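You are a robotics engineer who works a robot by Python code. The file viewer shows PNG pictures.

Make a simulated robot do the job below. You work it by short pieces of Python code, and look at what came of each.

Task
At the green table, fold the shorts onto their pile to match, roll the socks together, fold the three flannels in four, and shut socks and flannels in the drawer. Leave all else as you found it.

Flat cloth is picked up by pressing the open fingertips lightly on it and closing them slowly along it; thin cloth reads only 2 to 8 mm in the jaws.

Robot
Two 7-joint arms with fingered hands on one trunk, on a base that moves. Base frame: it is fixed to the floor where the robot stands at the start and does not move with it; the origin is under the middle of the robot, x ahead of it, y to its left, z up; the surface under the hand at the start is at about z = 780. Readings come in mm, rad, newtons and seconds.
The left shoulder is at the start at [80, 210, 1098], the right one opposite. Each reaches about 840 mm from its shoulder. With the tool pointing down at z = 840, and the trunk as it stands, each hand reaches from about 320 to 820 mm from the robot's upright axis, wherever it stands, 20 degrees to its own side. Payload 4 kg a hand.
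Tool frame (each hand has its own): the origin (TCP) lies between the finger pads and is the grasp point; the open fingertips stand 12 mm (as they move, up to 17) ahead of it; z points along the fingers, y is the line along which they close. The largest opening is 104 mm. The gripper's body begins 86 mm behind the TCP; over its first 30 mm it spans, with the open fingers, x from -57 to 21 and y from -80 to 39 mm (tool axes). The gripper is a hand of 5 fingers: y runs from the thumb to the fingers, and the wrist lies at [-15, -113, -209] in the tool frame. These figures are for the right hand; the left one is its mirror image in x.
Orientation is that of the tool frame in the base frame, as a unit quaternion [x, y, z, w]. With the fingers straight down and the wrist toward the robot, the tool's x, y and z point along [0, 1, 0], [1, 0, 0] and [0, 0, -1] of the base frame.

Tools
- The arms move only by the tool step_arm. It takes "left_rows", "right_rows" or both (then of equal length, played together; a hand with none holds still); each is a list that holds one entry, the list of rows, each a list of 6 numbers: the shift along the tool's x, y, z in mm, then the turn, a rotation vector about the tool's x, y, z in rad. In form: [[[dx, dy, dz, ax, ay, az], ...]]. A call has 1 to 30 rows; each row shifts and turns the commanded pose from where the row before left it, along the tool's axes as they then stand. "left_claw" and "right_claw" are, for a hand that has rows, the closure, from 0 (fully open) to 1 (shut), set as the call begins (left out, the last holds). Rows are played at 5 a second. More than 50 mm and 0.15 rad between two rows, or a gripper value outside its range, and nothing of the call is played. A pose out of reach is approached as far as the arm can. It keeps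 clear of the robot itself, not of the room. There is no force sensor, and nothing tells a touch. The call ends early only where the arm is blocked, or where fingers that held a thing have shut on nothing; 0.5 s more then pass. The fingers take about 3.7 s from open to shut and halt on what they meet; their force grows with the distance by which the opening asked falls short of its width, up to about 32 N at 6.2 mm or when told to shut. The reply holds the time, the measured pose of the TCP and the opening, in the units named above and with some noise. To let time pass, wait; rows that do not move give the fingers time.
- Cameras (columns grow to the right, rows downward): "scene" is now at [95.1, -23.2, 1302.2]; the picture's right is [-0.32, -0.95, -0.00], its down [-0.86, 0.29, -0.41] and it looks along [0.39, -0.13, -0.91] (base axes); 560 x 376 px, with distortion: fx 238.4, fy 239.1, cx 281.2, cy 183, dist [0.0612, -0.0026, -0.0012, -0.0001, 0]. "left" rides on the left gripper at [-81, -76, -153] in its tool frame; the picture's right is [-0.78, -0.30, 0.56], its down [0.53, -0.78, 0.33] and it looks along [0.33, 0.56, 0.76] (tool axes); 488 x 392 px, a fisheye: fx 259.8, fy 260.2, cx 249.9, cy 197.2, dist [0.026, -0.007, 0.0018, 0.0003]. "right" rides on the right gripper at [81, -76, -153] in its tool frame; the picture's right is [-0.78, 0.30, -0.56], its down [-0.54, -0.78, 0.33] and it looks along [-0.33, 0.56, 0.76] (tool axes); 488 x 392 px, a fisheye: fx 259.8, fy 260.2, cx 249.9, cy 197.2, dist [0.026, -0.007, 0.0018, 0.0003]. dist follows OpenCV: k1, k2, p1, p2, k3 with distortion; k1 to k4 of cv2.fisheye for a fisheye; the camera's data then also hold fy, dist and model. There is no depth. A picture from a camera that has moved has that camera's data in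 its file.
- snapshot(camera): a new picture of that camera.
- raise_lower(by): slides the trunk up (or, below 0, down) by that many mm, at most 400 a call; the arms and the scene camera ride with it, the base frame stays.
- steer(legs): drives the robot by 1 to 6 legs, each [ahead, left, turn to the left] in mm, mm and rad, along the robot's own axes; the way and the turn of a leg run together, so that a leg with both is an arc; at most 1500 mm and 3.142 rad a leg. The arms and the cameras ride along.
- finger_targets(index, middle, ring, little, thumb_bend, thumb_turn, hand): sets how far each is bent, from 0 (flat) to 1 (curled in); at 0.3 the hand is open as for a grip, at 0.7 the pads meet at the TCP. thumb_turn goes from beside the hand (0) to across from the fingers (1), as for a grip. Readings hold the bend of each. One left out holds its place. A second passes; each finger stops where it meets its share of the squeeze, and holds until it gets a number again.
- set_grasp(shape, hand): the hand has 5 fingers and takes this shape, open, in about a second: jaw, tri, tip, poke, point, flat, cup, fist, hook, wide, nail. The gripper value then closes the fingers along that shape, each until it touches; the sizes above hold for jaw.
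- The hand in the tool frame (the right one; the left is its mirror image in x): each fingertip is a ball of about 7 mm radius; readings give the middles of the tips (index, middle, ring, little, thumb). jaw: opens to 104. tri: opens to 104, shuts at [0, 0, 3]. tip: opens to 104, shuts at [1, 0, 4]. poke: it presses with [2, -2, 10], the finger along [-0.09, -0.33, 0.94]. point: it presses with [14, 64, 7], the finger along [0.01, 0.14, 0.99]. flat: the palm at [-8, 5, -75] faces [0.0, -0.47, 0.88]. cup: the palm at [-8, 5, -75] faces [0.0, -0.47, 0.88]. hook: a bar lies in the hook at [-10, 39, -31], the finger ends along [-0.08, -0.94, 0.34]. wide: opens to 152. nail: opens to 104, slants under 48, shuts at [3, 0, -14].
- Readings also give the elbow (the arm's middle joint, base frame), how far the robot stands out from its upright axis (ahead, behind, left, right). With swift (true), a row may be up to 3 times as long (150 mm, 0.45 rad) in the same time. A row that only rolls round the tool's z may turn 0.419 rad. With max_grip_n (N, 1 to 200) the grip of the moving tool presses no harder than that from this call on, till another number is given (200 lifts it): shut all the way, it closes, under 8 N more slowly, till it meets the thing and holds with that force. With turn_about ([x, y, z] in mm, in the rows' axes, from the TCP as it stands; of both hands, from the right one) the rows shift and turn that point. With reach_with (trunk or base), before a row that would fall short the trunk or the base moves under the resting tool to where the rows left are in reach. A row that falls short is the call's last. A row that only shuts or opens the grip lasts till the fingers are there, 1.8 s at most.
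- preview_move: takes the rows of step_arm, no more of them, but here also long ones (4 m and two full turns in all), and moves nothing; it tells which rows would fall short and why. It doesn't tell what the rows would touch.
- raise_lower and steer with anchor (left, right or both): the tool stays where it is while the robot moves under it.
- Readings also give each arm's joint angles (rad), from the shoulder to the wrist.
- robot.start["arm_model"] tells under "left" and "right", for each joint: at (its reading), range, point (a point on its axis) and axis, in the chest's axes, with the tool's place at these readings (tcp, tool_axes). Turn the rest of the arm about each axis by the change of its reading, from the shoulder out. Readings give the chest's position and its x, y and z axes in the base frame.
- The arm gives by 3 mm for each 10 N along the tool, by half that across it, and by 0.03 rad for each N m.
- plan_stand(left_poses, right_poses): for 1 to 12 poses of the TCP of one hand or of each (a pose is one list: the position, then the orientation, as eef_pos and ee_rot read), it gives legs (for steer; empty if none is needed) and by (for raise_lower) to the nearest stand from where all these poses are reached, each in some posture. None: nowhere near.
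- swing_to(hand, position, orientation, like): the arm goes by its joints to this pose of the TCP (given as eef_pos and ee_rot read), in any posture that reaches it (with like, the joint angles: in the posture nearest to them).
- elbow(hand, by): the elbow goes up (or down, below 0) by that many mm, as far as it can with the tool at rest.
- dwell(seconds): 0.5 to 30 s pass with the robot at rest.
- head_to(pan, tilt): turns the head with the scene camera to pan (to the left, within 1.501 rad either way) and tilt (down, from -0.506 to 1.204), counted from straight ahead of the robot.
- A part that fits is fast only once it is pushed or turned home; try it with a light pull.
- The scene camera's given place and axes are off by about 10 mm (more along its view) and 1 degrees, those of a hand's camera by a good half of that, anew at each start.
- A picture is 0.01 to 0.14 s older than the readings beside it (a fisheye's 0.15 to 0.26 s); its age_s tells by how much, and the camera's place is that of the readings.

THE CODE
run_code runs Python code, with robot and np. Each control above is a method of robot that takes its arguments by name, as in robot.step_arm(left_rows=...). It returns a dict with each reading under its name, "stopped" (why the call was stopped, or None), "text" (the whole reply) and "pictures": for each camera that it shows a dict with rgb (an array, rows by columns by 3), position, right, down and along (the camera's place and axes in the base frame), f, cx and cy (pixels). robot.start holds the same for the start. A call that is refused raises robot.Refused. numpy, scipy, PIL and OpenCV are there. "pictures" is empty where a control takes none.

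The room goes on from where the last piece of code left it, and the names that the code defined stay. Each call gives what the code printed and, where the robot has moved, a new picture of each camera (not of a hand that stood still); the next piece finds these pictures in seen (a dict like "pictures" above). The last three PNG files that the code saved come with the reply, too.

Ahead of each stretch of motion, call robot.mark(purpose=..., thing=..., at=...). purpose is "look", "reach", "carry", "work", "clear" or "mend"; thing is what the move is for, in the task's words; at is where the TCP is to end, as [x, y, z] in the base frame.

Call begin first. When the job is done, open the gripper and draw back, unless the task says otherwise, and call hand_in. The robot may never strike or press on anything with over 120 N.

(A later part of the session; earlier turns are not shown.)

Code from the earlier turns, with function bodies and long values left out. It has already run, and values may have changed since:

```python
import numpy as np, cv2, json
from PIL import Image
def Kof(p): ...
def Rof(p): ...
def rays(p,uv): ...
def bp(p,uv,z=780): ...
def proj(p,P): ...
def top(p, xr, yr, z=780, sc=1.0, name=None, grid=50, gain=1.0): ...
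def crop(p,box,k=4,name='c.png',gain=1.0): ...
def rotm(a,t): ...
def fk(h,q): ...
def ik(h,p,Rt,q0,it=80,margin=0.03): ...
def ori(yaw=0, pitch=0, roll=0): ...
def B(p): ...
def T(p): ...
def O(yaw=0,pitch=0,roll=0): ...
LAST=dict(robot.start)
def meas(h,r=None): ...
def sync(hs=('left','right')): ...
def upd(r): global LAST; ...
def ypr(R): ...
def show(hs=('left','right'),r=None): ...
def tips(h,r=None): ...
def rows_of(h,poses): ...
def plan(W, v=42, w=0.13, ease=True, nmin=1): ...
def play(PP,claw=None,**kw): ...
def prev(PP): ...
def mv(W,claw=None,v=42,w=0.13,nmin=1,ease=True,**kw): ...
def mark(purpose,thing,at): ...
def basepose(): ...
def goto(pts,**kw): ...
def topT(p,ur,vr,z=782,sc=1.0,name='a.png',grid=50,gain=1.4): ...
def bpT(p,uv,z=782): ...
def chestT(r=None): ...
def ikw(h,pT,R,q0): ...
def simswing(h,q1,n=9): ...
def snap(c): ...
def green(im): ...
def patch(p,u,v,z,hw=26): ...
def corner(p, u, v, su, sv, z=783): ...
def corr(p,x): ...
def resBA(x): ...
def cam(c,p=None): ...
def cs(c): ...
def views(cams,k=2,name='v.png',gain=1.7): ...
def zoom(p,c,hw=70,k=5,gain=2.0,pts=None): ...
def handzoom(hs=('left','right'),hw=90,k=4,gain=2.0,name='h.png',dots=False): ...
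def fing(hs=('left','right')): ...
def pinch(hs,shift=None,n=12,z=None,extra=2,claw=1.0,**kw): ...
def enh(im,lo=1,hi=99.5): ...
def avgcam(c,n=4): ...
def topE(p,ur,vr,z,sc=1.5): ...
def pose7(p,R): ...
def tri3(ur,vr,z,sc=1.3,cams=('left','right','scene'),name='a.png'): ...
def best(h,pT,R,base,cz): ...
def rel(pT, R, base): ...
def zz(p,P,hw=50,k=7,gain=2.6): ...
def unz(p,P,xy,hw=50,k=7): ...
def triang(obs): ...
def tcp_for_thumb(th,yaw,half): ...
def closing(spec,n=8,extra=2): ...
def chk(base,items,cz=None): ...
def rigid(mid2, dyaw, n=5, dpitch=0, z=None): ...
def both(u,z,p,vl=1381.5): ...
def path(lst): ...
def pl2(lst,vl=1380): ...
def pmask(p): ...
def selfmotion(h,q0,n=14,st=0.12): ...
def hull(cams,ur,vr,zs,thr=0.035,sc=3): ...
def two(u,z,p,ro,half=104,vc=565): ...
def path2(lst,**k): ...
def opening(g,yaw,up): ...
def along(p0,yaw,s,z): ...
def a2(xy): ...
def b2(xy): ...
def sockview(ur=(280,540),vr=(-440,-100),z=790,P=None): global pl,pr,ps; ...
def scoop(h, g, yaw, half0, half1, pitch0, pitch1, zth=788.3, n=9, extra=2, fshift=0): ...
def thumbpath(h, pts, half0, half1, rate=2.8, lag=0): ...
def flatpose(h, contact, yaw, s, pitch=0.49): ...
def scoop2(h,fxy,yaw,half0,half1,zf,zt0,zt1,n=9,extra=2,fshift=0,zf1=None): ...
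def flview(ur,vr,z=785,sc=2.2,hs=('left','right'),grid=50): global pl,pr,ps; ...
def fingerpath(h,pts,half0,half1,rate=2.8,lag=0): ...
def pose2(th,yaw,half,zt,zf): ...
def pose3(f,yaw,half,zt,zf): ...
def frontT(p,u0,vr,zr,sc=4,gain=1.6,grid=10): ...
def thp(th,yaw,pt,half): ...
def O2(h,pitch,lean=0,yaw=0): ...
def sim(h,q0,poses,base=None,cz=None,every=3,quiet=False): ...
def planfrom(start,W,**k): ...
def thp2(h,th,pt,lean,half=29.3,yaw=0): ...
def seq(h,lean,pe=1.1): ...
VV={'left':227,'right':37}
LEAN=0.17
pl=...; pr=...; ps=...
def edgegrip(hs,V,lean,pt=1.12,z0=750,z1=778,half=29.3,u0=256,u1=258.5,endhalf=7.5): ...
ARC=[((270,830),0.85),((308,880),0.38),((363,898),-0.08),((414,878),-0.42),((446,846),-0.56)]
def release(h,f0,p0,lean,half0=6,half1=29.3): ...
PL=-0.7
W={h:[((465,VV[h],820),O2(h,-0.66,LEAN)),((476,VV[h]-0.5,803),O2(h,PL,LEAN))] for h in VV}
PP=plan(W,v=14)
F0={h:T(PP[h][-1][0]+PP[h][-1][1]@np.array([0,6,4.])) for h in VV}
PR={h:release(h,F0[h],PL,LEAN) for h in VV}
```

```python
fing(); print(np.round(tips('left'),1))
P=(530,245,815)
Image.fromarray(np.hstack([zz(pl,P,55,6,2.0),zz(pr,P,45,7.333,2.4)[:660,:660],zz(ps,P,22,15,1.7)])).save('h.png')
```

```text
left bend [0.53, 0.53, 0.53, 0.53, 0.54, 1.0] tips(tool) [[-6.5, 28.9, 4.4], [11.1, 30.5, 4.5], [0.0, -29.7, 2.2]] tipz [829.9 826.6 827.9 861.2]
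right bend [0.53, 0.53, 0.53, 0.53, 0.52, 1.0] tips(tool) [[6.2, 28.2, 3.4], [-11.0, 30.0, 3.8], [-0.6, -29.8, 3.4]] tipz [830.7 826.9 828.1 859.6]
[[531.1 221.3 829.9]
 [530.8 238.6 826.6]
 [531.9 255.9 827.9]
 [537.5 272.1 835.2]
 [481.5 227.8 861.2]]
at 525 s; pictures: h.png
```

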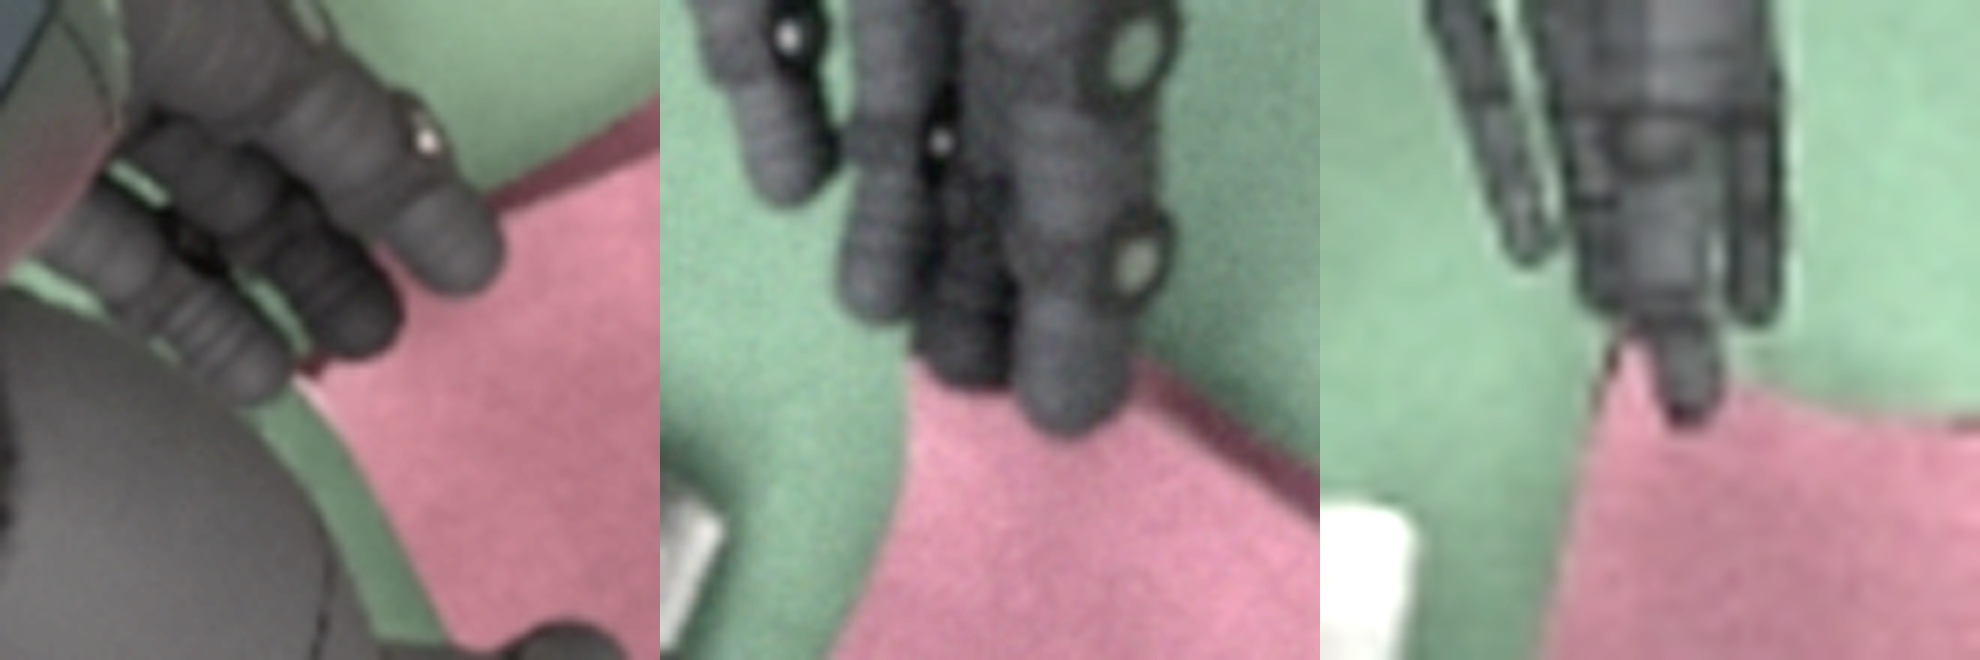

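```python
W={'left':[((505,250,885),O2('left',-0.3,LEAN)),((450,320,895),O2('left',0.15,LEAN)),((425,335,890),O2('left',0.3,LEAN))],
   'right':[((505,45,868),O2('right',-0.3,0.12,0.35)),((480,95,850),O(1.3,-0.03)),((470,112,812),O(np.pi/2,0.012))]}
PP=plan(W,v=36,w=0.13); print(len(PP['left']))
P2=planfrom({'right':((470,112,795.6),O(np.pi/2,0.012))},{'right':[((351,30,795.6),O(0,0.012))]},v=20,w=0.1)
LEANR=0.17
nxt=[((345,30,815),O(0,0.1)),thp2('right',(240,30,812),0.7,LEANR),thp2('right',(214,30,778),1.0,LEANR),thp2('right',(224,30,746),1.12,LEANR),((260,30,788),O2('right',1.12,LEANR))]+[((u,30,z),O2('right',p,LEANR)) for (u,z),p in ARC]
P3=planfrom({'right':((351,30,795.6),O(0,0.012))},{'right':nxt})
print(sim('right',LAST['right_joint angles'],PP['right']+P2['right']+P3['right'],every=6))
prev(PP); prev({'right':PP['right']+P2['right']+P3['right']})
```

```text
15
   right 5 [501.  53. 867.] [-0.04  0.83 -0.17  0.99  0.37 -1.45 -0.32] el [ 187.  -69. 1004.] e 0.0 m 0.56
   right 11 [481.  94. 851.] [-0.02  0.79 -0.21  0.96  0.69 -1.44 -1.07] el [179. -73. 997.] e 0.0 m 0.57
   right 17 [453. 100. 796.] [-0.02  0.66 -0.21  0.95  0.74 -1.35 -1.22] el [149. -74. 974.] e 0.0 m 0.66
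   right 23 [410.  71. 796.] [-0.01  0.31 -0.17  1.45  0.43 -1.21 -0.64] el [ 52. -76. 931.] e 0.0 m 0.8
   right 29 [368.  42. 796.] [-0.1   0.06 -0.17  1.72 -0.03 -1.12  0.06] el [-21. -77. 922.] e 0.0 m 0.85
   right 35 [320.  30. 826.] [-0.15 -0.32 -0.2   1.97 -0.39 -0.75  0.46] el [-132.  -95.  944.] e 0.1 m 0.59
   right 41 [230.  30. 787.] [ 0.57 -0.71 -0.2   1.37 -0.65  1.09  0.37] el [-200.   37. 1009.] e 0.1 m 0.44
   right 47 [296.  30. 871.] [-0.44 -0.53  0.01  2.11 -0.57 -0.5   0.79] el [-174. -146.  975.] e 0.0 m 0.46
   right 53 [389.  30. 891.] [-0.48  0.48  0.44  1.67 -0.08 -1.72  0.1 ] el [ 85.  -9. 948.] e 0.1 m 0.29
   right 56 [446.  30. 846.] [-0.33  0.8   0.43  1.03 -0.17 -1.69  0.07] el [ 169.   -1. 1000.] e 0.0 m 0.32
(array([-0.32698229,  0.79848194,  0.4314583 ,  1.03453383, -0.16874054,
       -1.68584471,  0.07250958]), np.float64(0.25), np.float64(0.3))
every row is in reach
every row is in reach
at 525 s; pictures: scene
```

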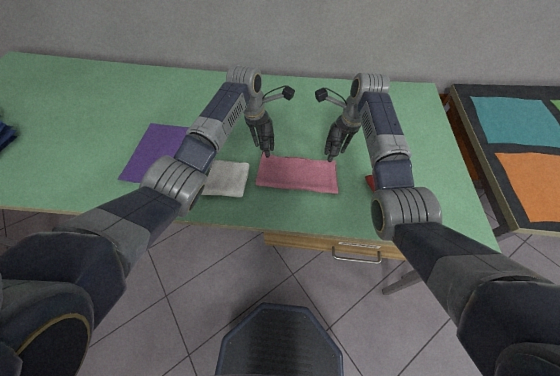

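```python
mark('reach','pink flannel',(470,112,796))
play(PP,{'right':1-90/104}); show(); fing(['right'])
flview((360,580),(-30,290),z=786,sc=1.9)
views([pl,pr],k=2,name='h.png',gain=2.0)
```

```text
left tcp [423.8 336.1 891. ] ypr [ 0.007  0.3   -0.169] d_cmd [-1.2  1.1  1. ] w 43.9 elbow [-17. 361. 923.] q [ 0.62  0.1  -0.52  1.86  0.3  -1.02 -0.08]
right tcp [468.6 112.  812.6] ypr [ 1.571e+00  1.200e-02 -1.000e-03] d_cmd [-1.4 -0.   0.6] w 88.7 elbow [ 187.  -66. 1006.] q [-0.06  0.83 -0.21  0.74  0.8  -1.44 -1.42]
t 528.9 chest [ -99.1  135.1 1222.6] hd 0.002 out [630.0, 270.0, 300.0, 280.0]
right bend [0.36, 0.36, 0.35, 0.39, 0.36, 0.98] tips(tool) [[5.6, 51.9, 4.1], [-9.9, 51.9, 3.7], [0.1, -53.1, 2.9]] tipz [809.1 809.5 813.4 809.1]
at 529 s; pictures: scene, right, left, a.png, h.png
```

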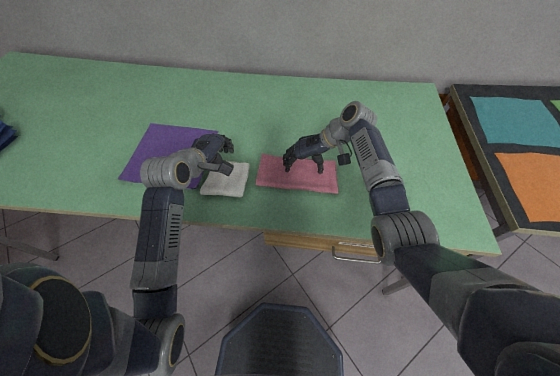

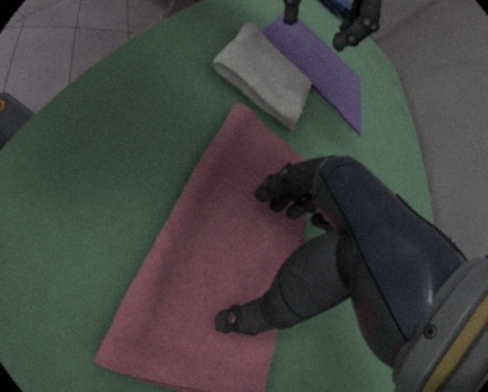

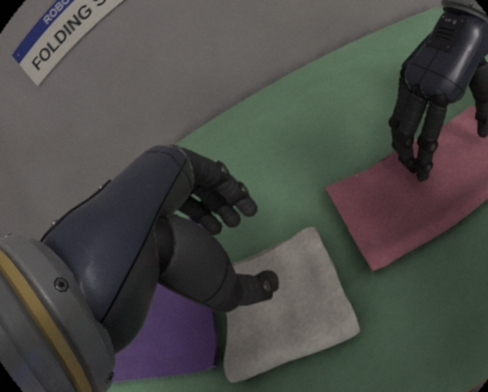

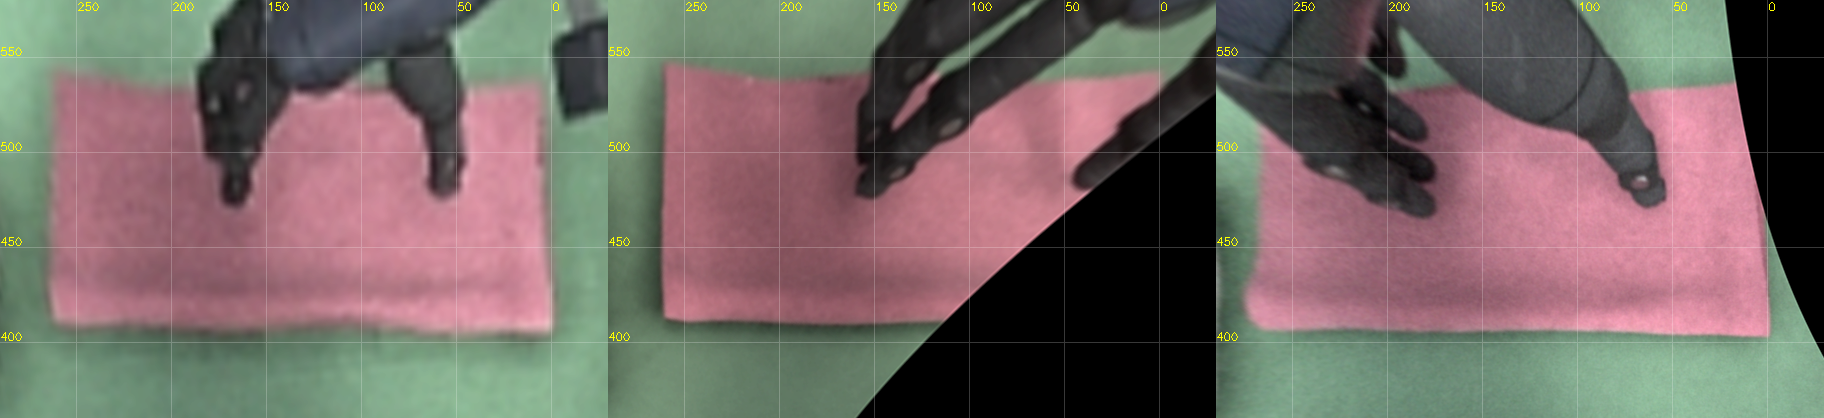

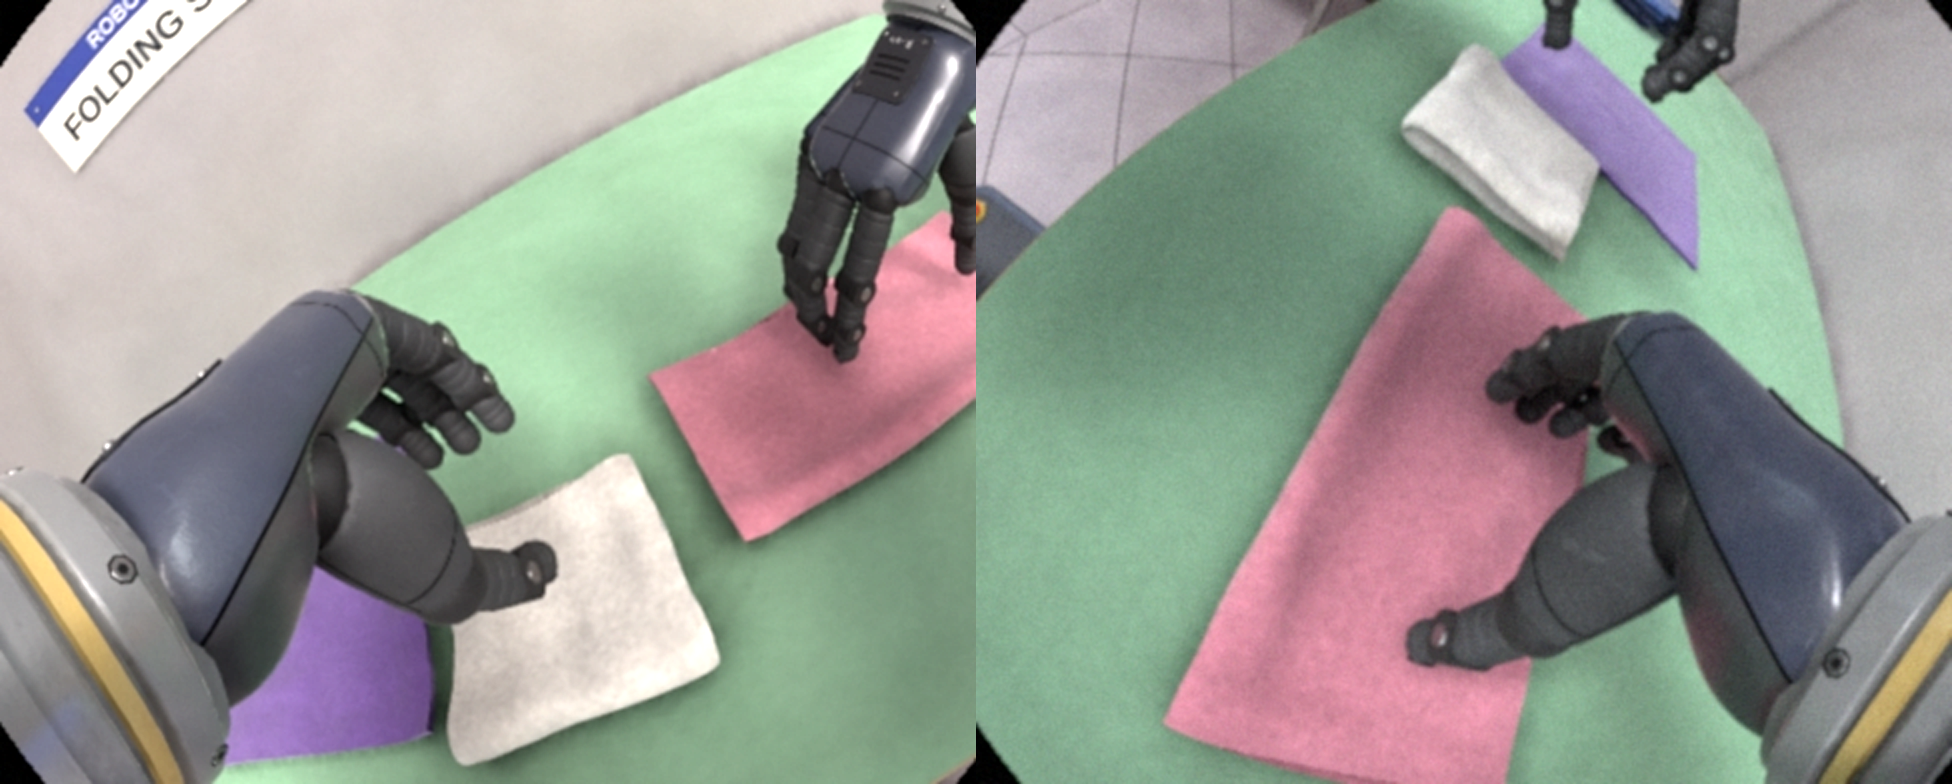

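```python
mv({'right':[((470,112,795.8),O(np.pi/2,0.012))]},v=6)
show(['right']); fing(['right'])
mark('work','pink flannel',(353,30,796))
mv({'right':[((354,30,795.8),O(0,0.012))]},v=20,w=0.09)
show(['right']); fing(['right'])
flview((200,540),(-110,170),z=786,sc=2.2,hs=('right',))
```

```text
right tcp [469.1 111.7 796.8] ypr [ 1.567e+00  1.200e-02 -1.000e-03] d_cmd [-0.9 -0.3  1. ] w 88.7 elbow [ 186.  -66. 1006.] q [-0.06  0.83 -0.21  0.68  0.81 -1.4  -1.46]
t 530.3 chest [ -99.5  135.  1222.6] hd 0.002 out [640.0, 270.0, 300.0, 280.0]
right bend [0.36, 0.36, 0.35, 0.39, 0.36, 0.98] tips(tool) [[5.6, 51.9, 4.1], [-9.9, 51.9, 3.7], [0.1, -53.1, 2.9]] tipz [793.3 793.7 797.6 793.3]
right tcp [352.8  29.9 796.8] ypr [0.004 0.015 0.002] d_cmd [-1.2 -0.1  1. ] w 76.7 elbow [-38. -82. 923.] q [-0.15  0.01 -0.18  1.77 -0.22 -1.15  0.35]
t 535.0 chest [-100.4  135.  1222.6] hd 0.002 out [580.0, 270.0, 300.0, 280.0]
right bend [0.41, 0.41, 0.46, 0.47, 0.41, 0.99] tips(tool) [[5.3, 44.3, 5.2], [-10.7, 45.2, 4.3], [-0.7, -46.3, 2.9]] tipz [792.3 793.2 797.4 793.2]
at 535 s; pictures: scene, right, a.png
```

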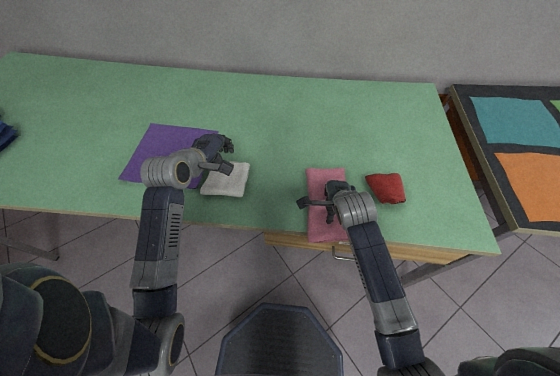

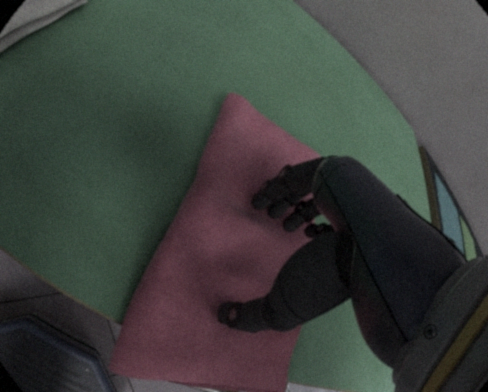

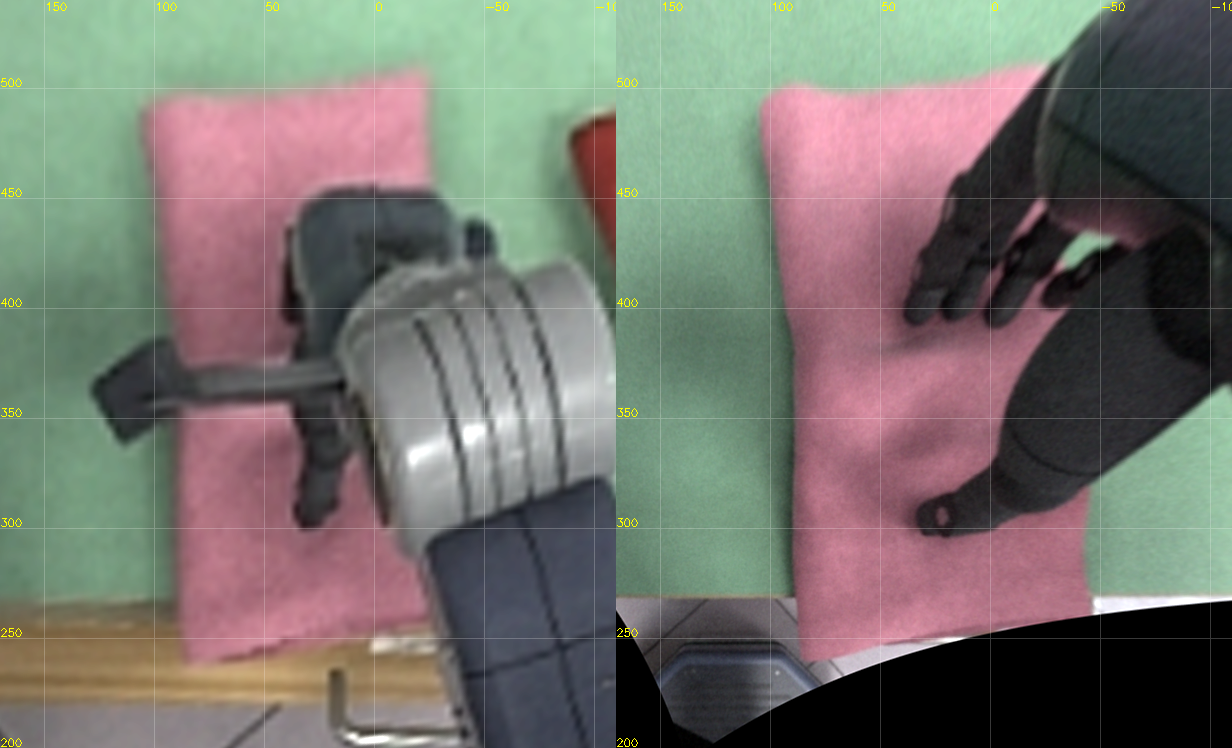

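```python
mv({'right':[((351,30,795.8),O(-0.11,0.012))]},{'right':1-94/104},v=4,w=0.03,nmin=4,ease=False)
show(['right']); fing(['right'])
flview((200,540),(-110,170),z=786,sc=2.2,hs=('right',))
```

```text
right tcp [350.   29.7 796.6] ypr [-0.11   0.013 -0.   ] d_cmd [-1.  -0.3  0.8] w 96.7 elbow [-36. -82. 922.] q [-0.18  0.01 -0.2   1.77 -0.32 -1.2   0.52]
t 536.3 chest [-100.3  135.1 1222.6] hd 0.002 out [580.0, 270.0, 300.0, 280.0]
right bend [0.33, 0.33, 0.34, 0.34, 0.33, 0.98] tips(tool) [[5.9, 52.7, 4.5], [-10.6, 54.1, 3.6], [-0.9, -57.5, 1.9]] tipz [792.8 793.7 796.3 794. ]
at 536 s; pictures: scene, right, a.png
```

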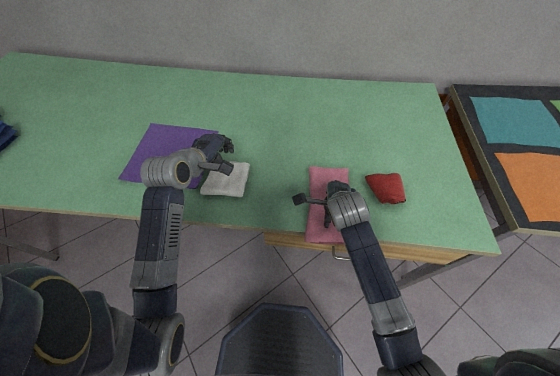

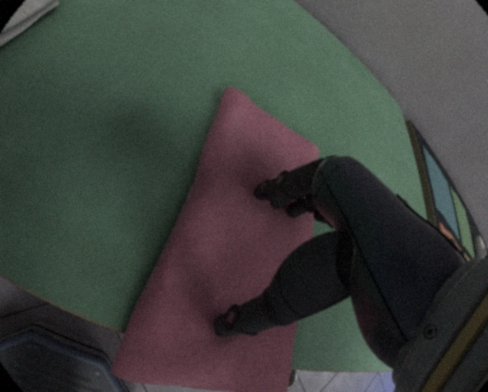

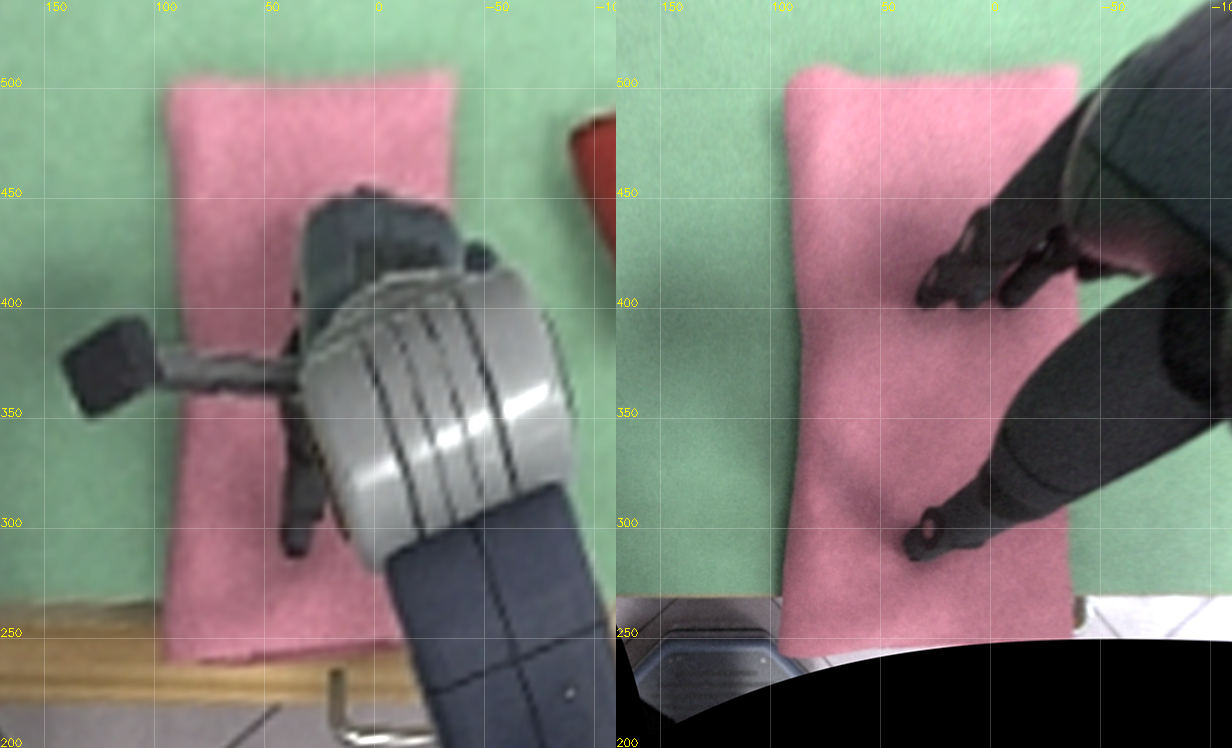

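```python
mark('reach','pink flannel',(260,30,788))
mv({'right':[((350,30,812),O(-0.1,0.03))]},v=9,ease=False)
W={'right':[((320,30,835),O2('right',0.3,0.06,-0.05)),thp2('right',(236,30,810),0.72,LEAN,33),thp2('right',(214,30,778),1.0,LEAN),thp2('right',(224,30,748),1.12,LEAN)]}
PP=plan(W,v=24,w=0.11); print(len(PP['right']))
if prev(PP):
    play(PP,{'right':1-44/104}); show(['right']); fing(['right'])
    pr=avgcam('right'); ps=avgcam('scene')
    a=frontT(pr,246,(-50,130),(730,830),5,2.4); b=topT(ps,(200,530),(-80,140),z=786,sc=2.2,name=None)
    H=max(a.shape[0],b.shape[0]); Image.fromarray(np.hstack([np.pad(a,((0,H-a.shape[0]),(0,0),(0,0))),b])).save('a.png')
```

```text
!! stopped in row 2 (right hand): the held thing left the tool; the commanded pose is now the measured one []
12
every row is in reach
right tcp [234.6  29.7 775.8] ypr [-0.002  1.118  0.169] d_cmd [0.2 0.1 0.3] w 43.9 elbow [-198.   -9.  988.] q [ 0.39 -0.61 -0.22  1.25 -0.4   1.12  0.19]
t 540.9 chest [-101.2  135.2 1222.6] hd 0.002 out [580.0, 270.0, 300.0, 290.0]
right bend [0.53, 0.53, 0.52, 0.53, 0.53, 1.0] tips(tool) [[6.5, 28.6, 3.6], [-10.6, 28.9, 3.9], [-0.1, -28.8, 2.9]] tipz [800.4 799.3 800.6 748.6]
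at 541 s; pictures: scene, right, a.png
```

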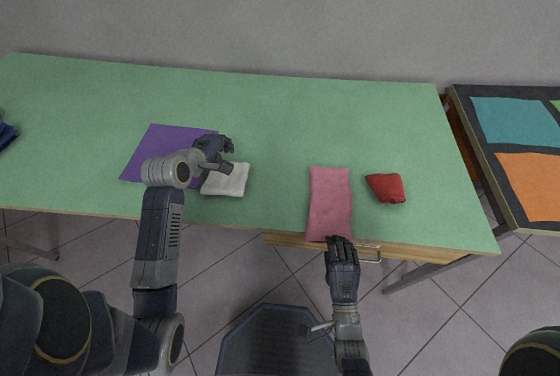

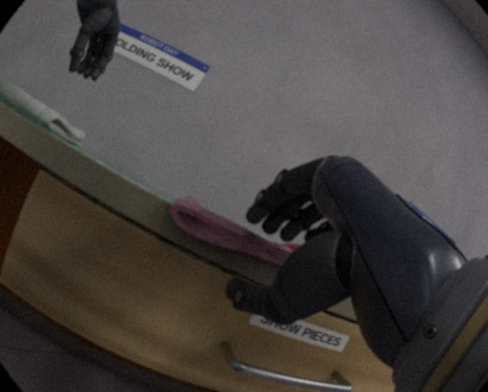

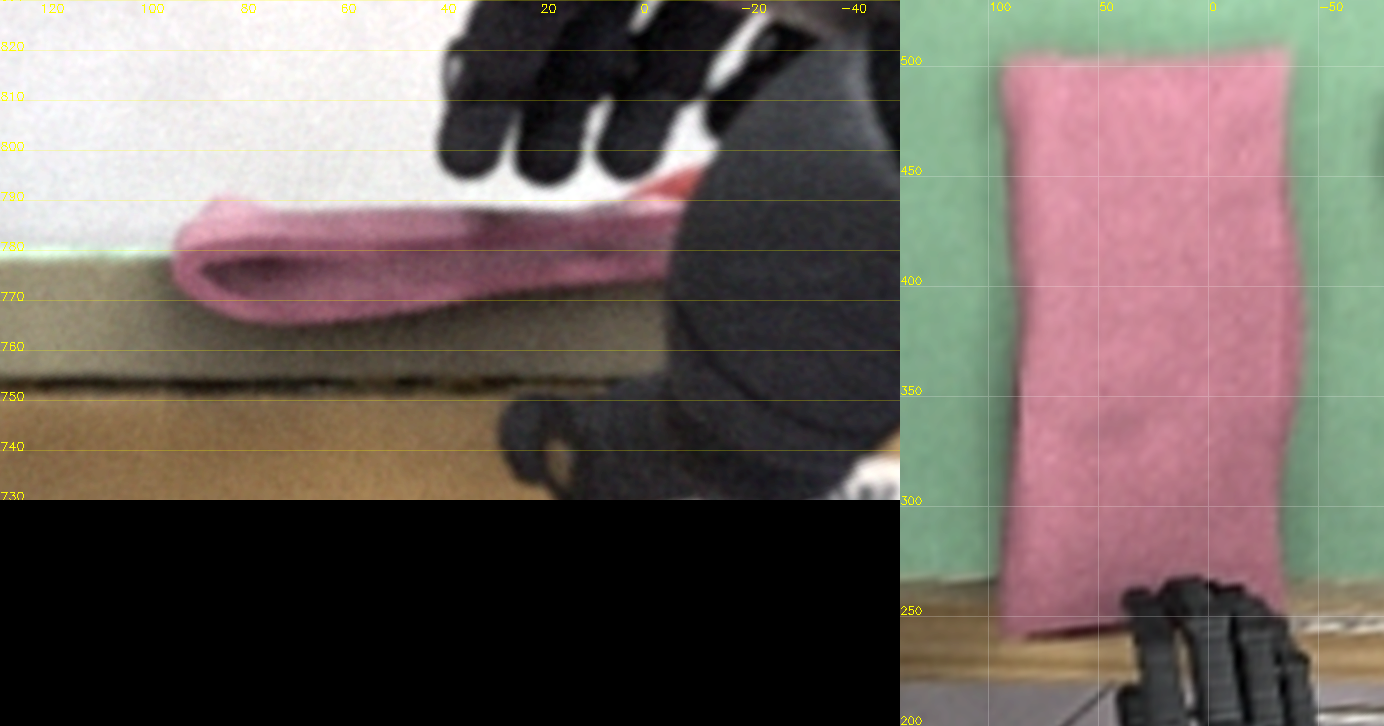

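```python
edgegrip(('right',),{'right':34},LEAN,z0=750,z1=778,u0=257.5,u1=260,endhalf=8.5)
handzoom(('right',),hw=90,k=4,gain=2.6)
flview((200,540),(-80,140),z=786,sc=2.2,hs=())
```

```text
right tcp [261.   33.1 790.2] ypr [0.006 1.125 0.162] d_cmd [-0.4 -0.5  3.4] w 0.0 elbow [-190.  -10.  982.] q [ 0.4  -0.58 -0.27  1.3  -0.39  1.04  0.19]
t 544.6 chest [-101.6  135.1 1222.7] hd 0.002 out [580.0, 270.0, 300.0, 290.0]
right bend [0.69, 0.7, 0.72, 0.72, 0.7, 1.0] tips(tool) [[5.8, 3.2, 3.6], [-9.8, 5.4, 5.2], [0.1, -10.3, 2.7]] tipz [792.  792.2 788.5 779.8]
at 545 s; pictures: scene, right, h.png, a.png
```

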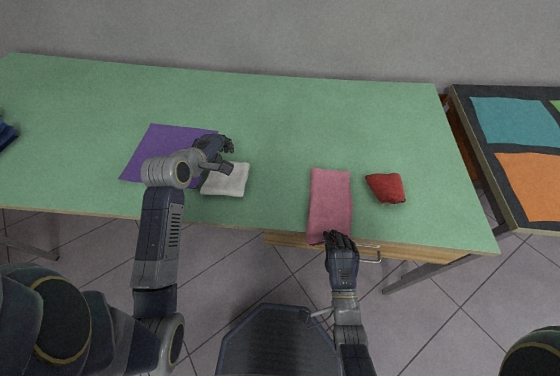

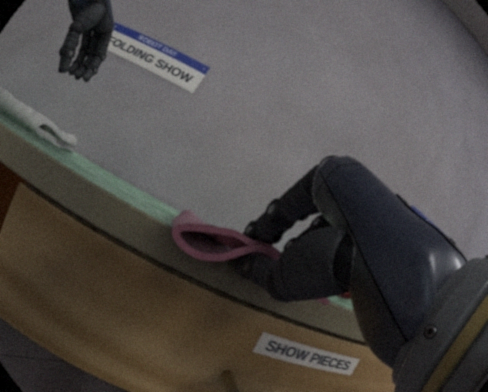

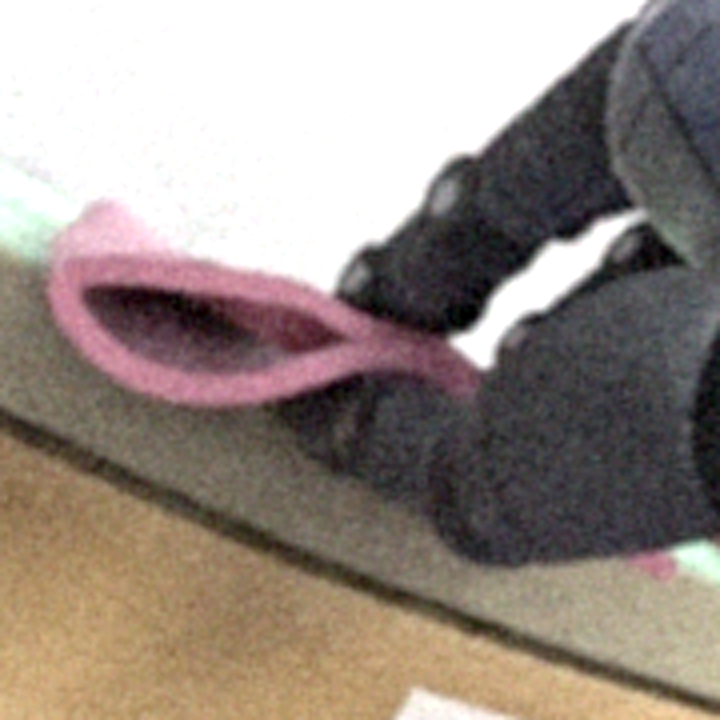

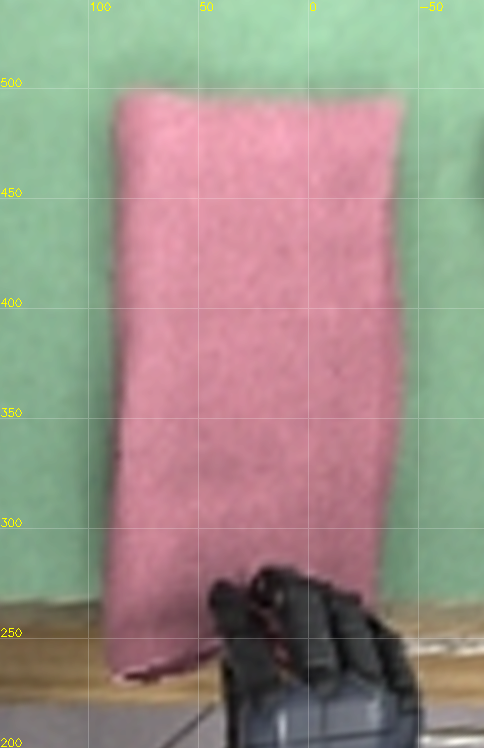

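```python
W={'right':[((u,34-8*(i+1)/5,z),O2('right',p,LEAN)) for i,((u,z),p) in enumerate(ARC)]}
PP=plan(W,v=26,w=0.11)
if prev(PP):
    mark('work','pink flannel',(465,26,810))
    play(PP); show(['right']); fing(['right'])
    flview((300,560),(-80,130),z=786,sc=2.6,hs=('right',))
    handzoom(('right',),hw=110,k=3.5,gain=2.6)
```

```text
every row is in reach
right tcp [446.1  25.5 845.5] ypr [-0.004 -0.562  0.171] d_cmd [ 0.1 -0.5 -0.5] w 0.0 elbow [171. -59. 992.] q [-0.09  0.76 -0.03  1.04  0.15 -1.69  0.24]
t 548.8 chest [ -99.2  134.9 1222.6] hd 0.002 out [630.0, 270.0, 300.0, 280.0]
right bend [0.7, 0.71, 0.73, 0.72, 0.7, 1.0] tips(tool) [[6.9, 3.2, 3.4], [-10.0, 3.2, 3.1], [0.5, -9.3, 3.5]] tipz [842.  839.8 846.3 847.6]
at 549 s; pictures: scene, right, a.png, h.png
```

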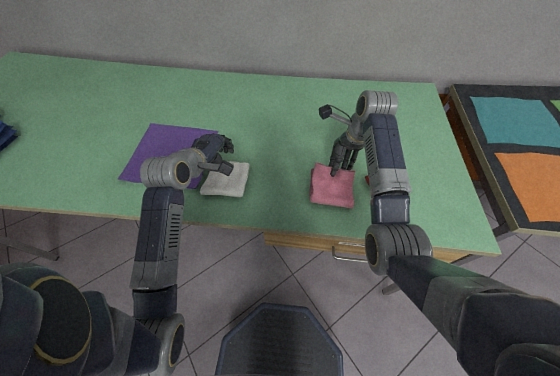

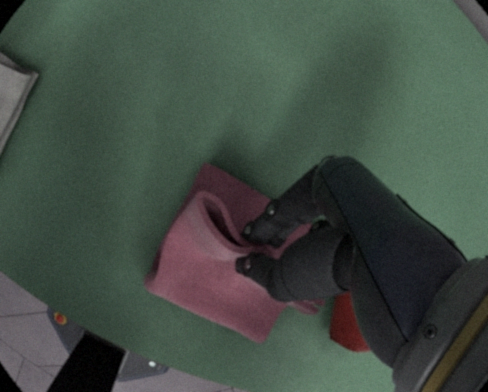

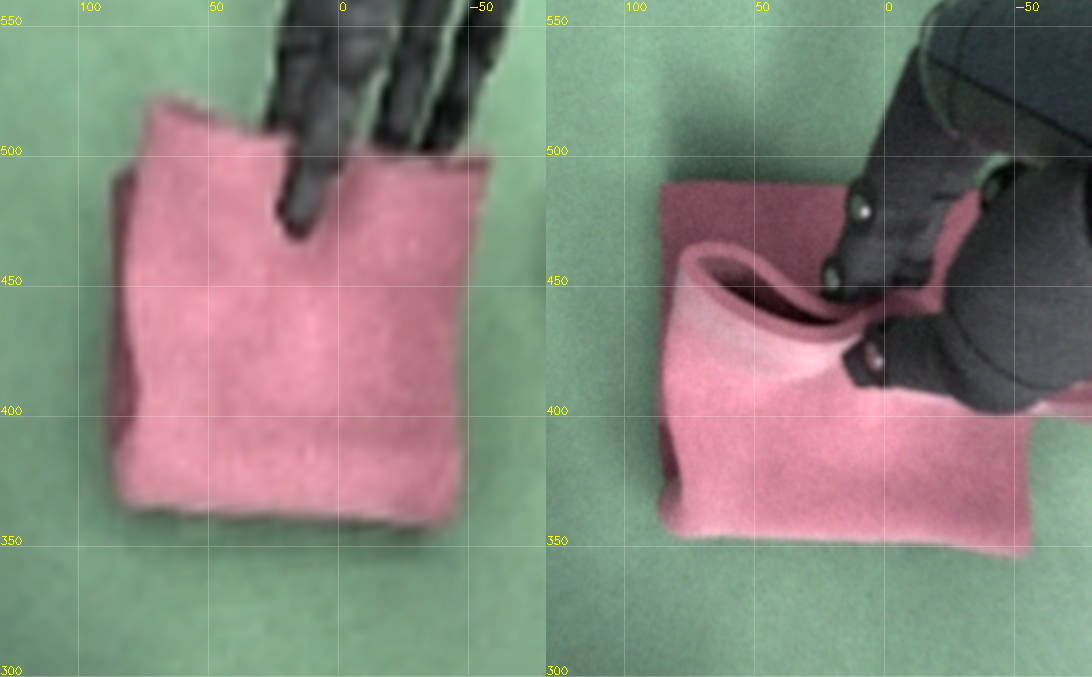

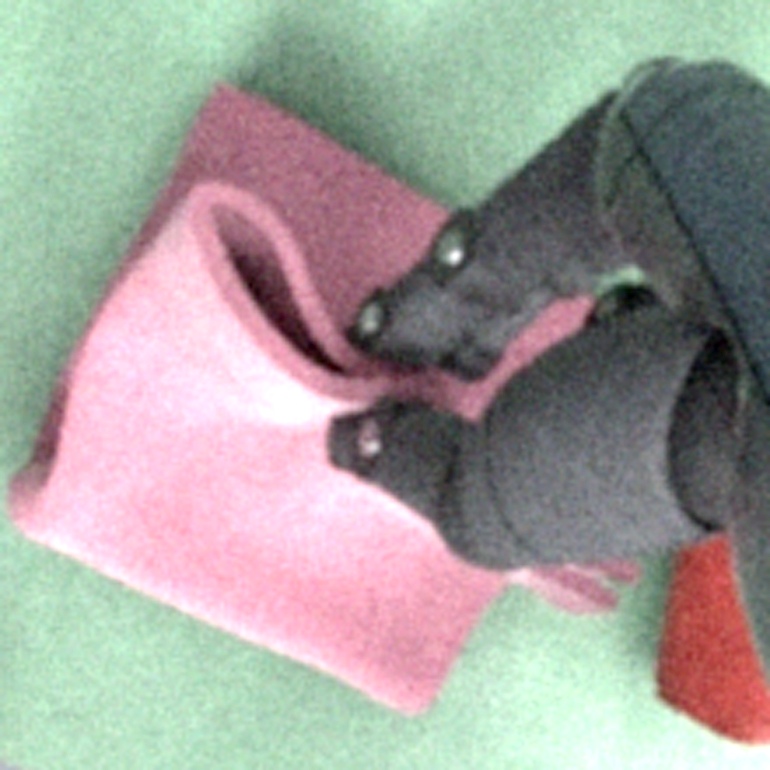

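```python
PL=-0.68
PP=plan({'right':[((459,28,825),O2('right',-0.64,LEAN)),((467,29,809),O2('right',PL,LEAN))]},v=14)
f0=T(PP['right'][-1][0]+PP['right'][-1][1]@np.array([0,6,4.]))
PR={'right':release('right',f0,PL,LEAN)}
if prev({'right':PP['right']+PR['right']}):
    play(PP); mark('clear','pink flannel',T(PR['right'][-1][0]))
    play(PR,{'right':1-44/104}); show(['right'])
    flview((320,580),(-80,130),z=792,sc=2.6,hs=('right',))
```

```text
every row is in reach
right tcp [499.6  28.3 852.1] ypr [ 0.001 -0.524  0.171] d_cmd [-0.1 -0.7 -0. ] w 44.2 elbow [ 207.  -55. 1029.] q [-0.09  0.94 -0.03  0.76  0.14 -1.55  0.21]
t 553.7 chest [ -99.1  134.9 1222.6] hd 0.002 out [680.0, 270.0, 300.0, 280.0]
at 554 s; pictures: scene, right, a.png
```

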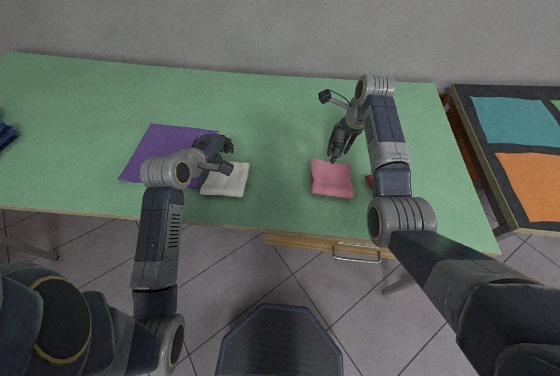

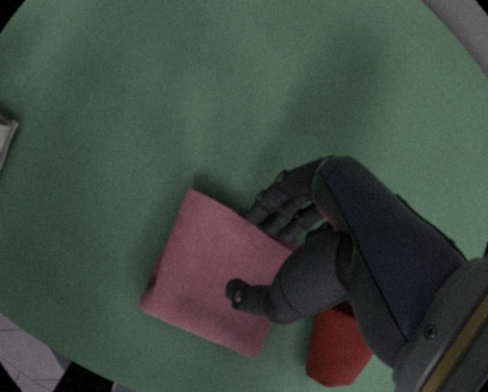

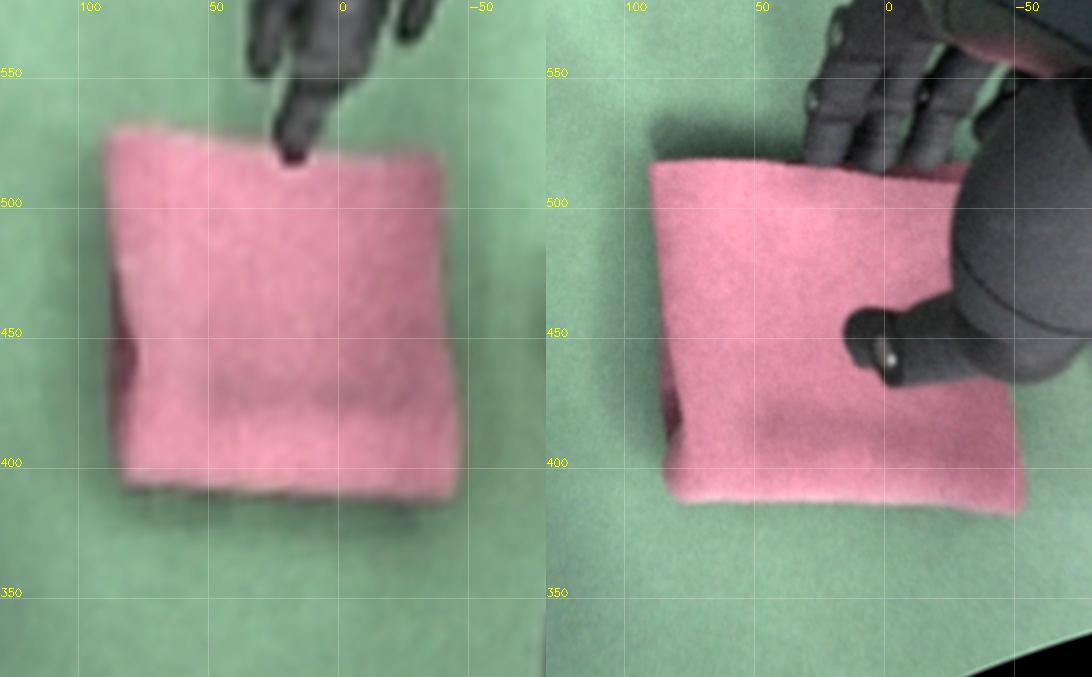

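```python
print(np.round(tips('right'),1), T(pr['position']))
pl=avgcam('left'); P=(515,20,815)
Image.fromarray(np.hstack([zz(pr,P,55,6,2.6),zz(ps,P,30,11,1.7),zz(pl,P,55,6,2.0)])).save('h.png')
```

```text
[[523.   35.7 835.1]
 [521.9  18.3 833.2]
 [523.4   1.1 832.7]
 [529.4 -16.1 840.4]
 [472.2  28.7 864.2]] [ 518.48894577   84.15877714 1032.55208774]
at 554 s; pictures: h.png
```

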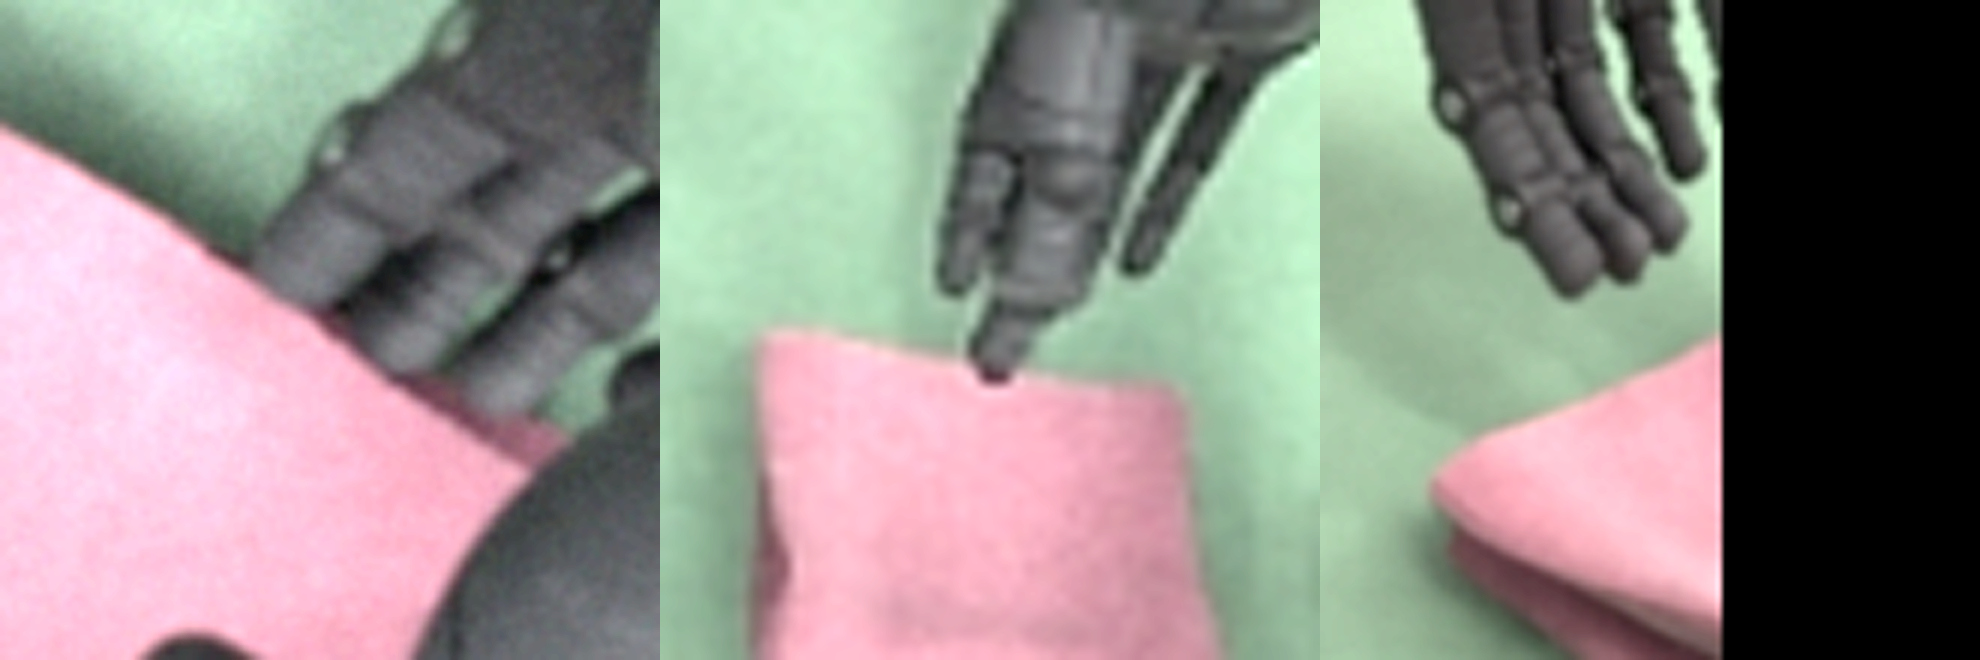

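```python
mark('reach','purple flannel',(447,576,808))
goto([(-100,619,0)]); show()
flview((320,700),(270,760),z=783,sc=1.7,hs=('right',))
```

```text
left tcp [424.4 816.7 890.8] ypr [ 0.001  0.299 -0.169] d_cmd [0. 0. 0.] w 43.9 elbow [-16. 844. 923.] q [ 0.62  0.1  -0.52  1.86  0.3  -1.02 -0.08]
right tcp [499.1 508.9 852.5] ypr [-0.005 -0.526  0.171] d_cmd [0. 0. 0.] w 44.2 elbow [ 207.  426. 1030.] q [-0.09  0.94 -0.03  0.76  0.14 -1.55  0.21]
t 557.0 chest [ -99.3  618.3 1222.6] hd -0.003 out [680.0, 270.0, 300.0, 280.0]
at 557 s; pictures: scene, right, left, a.png
```

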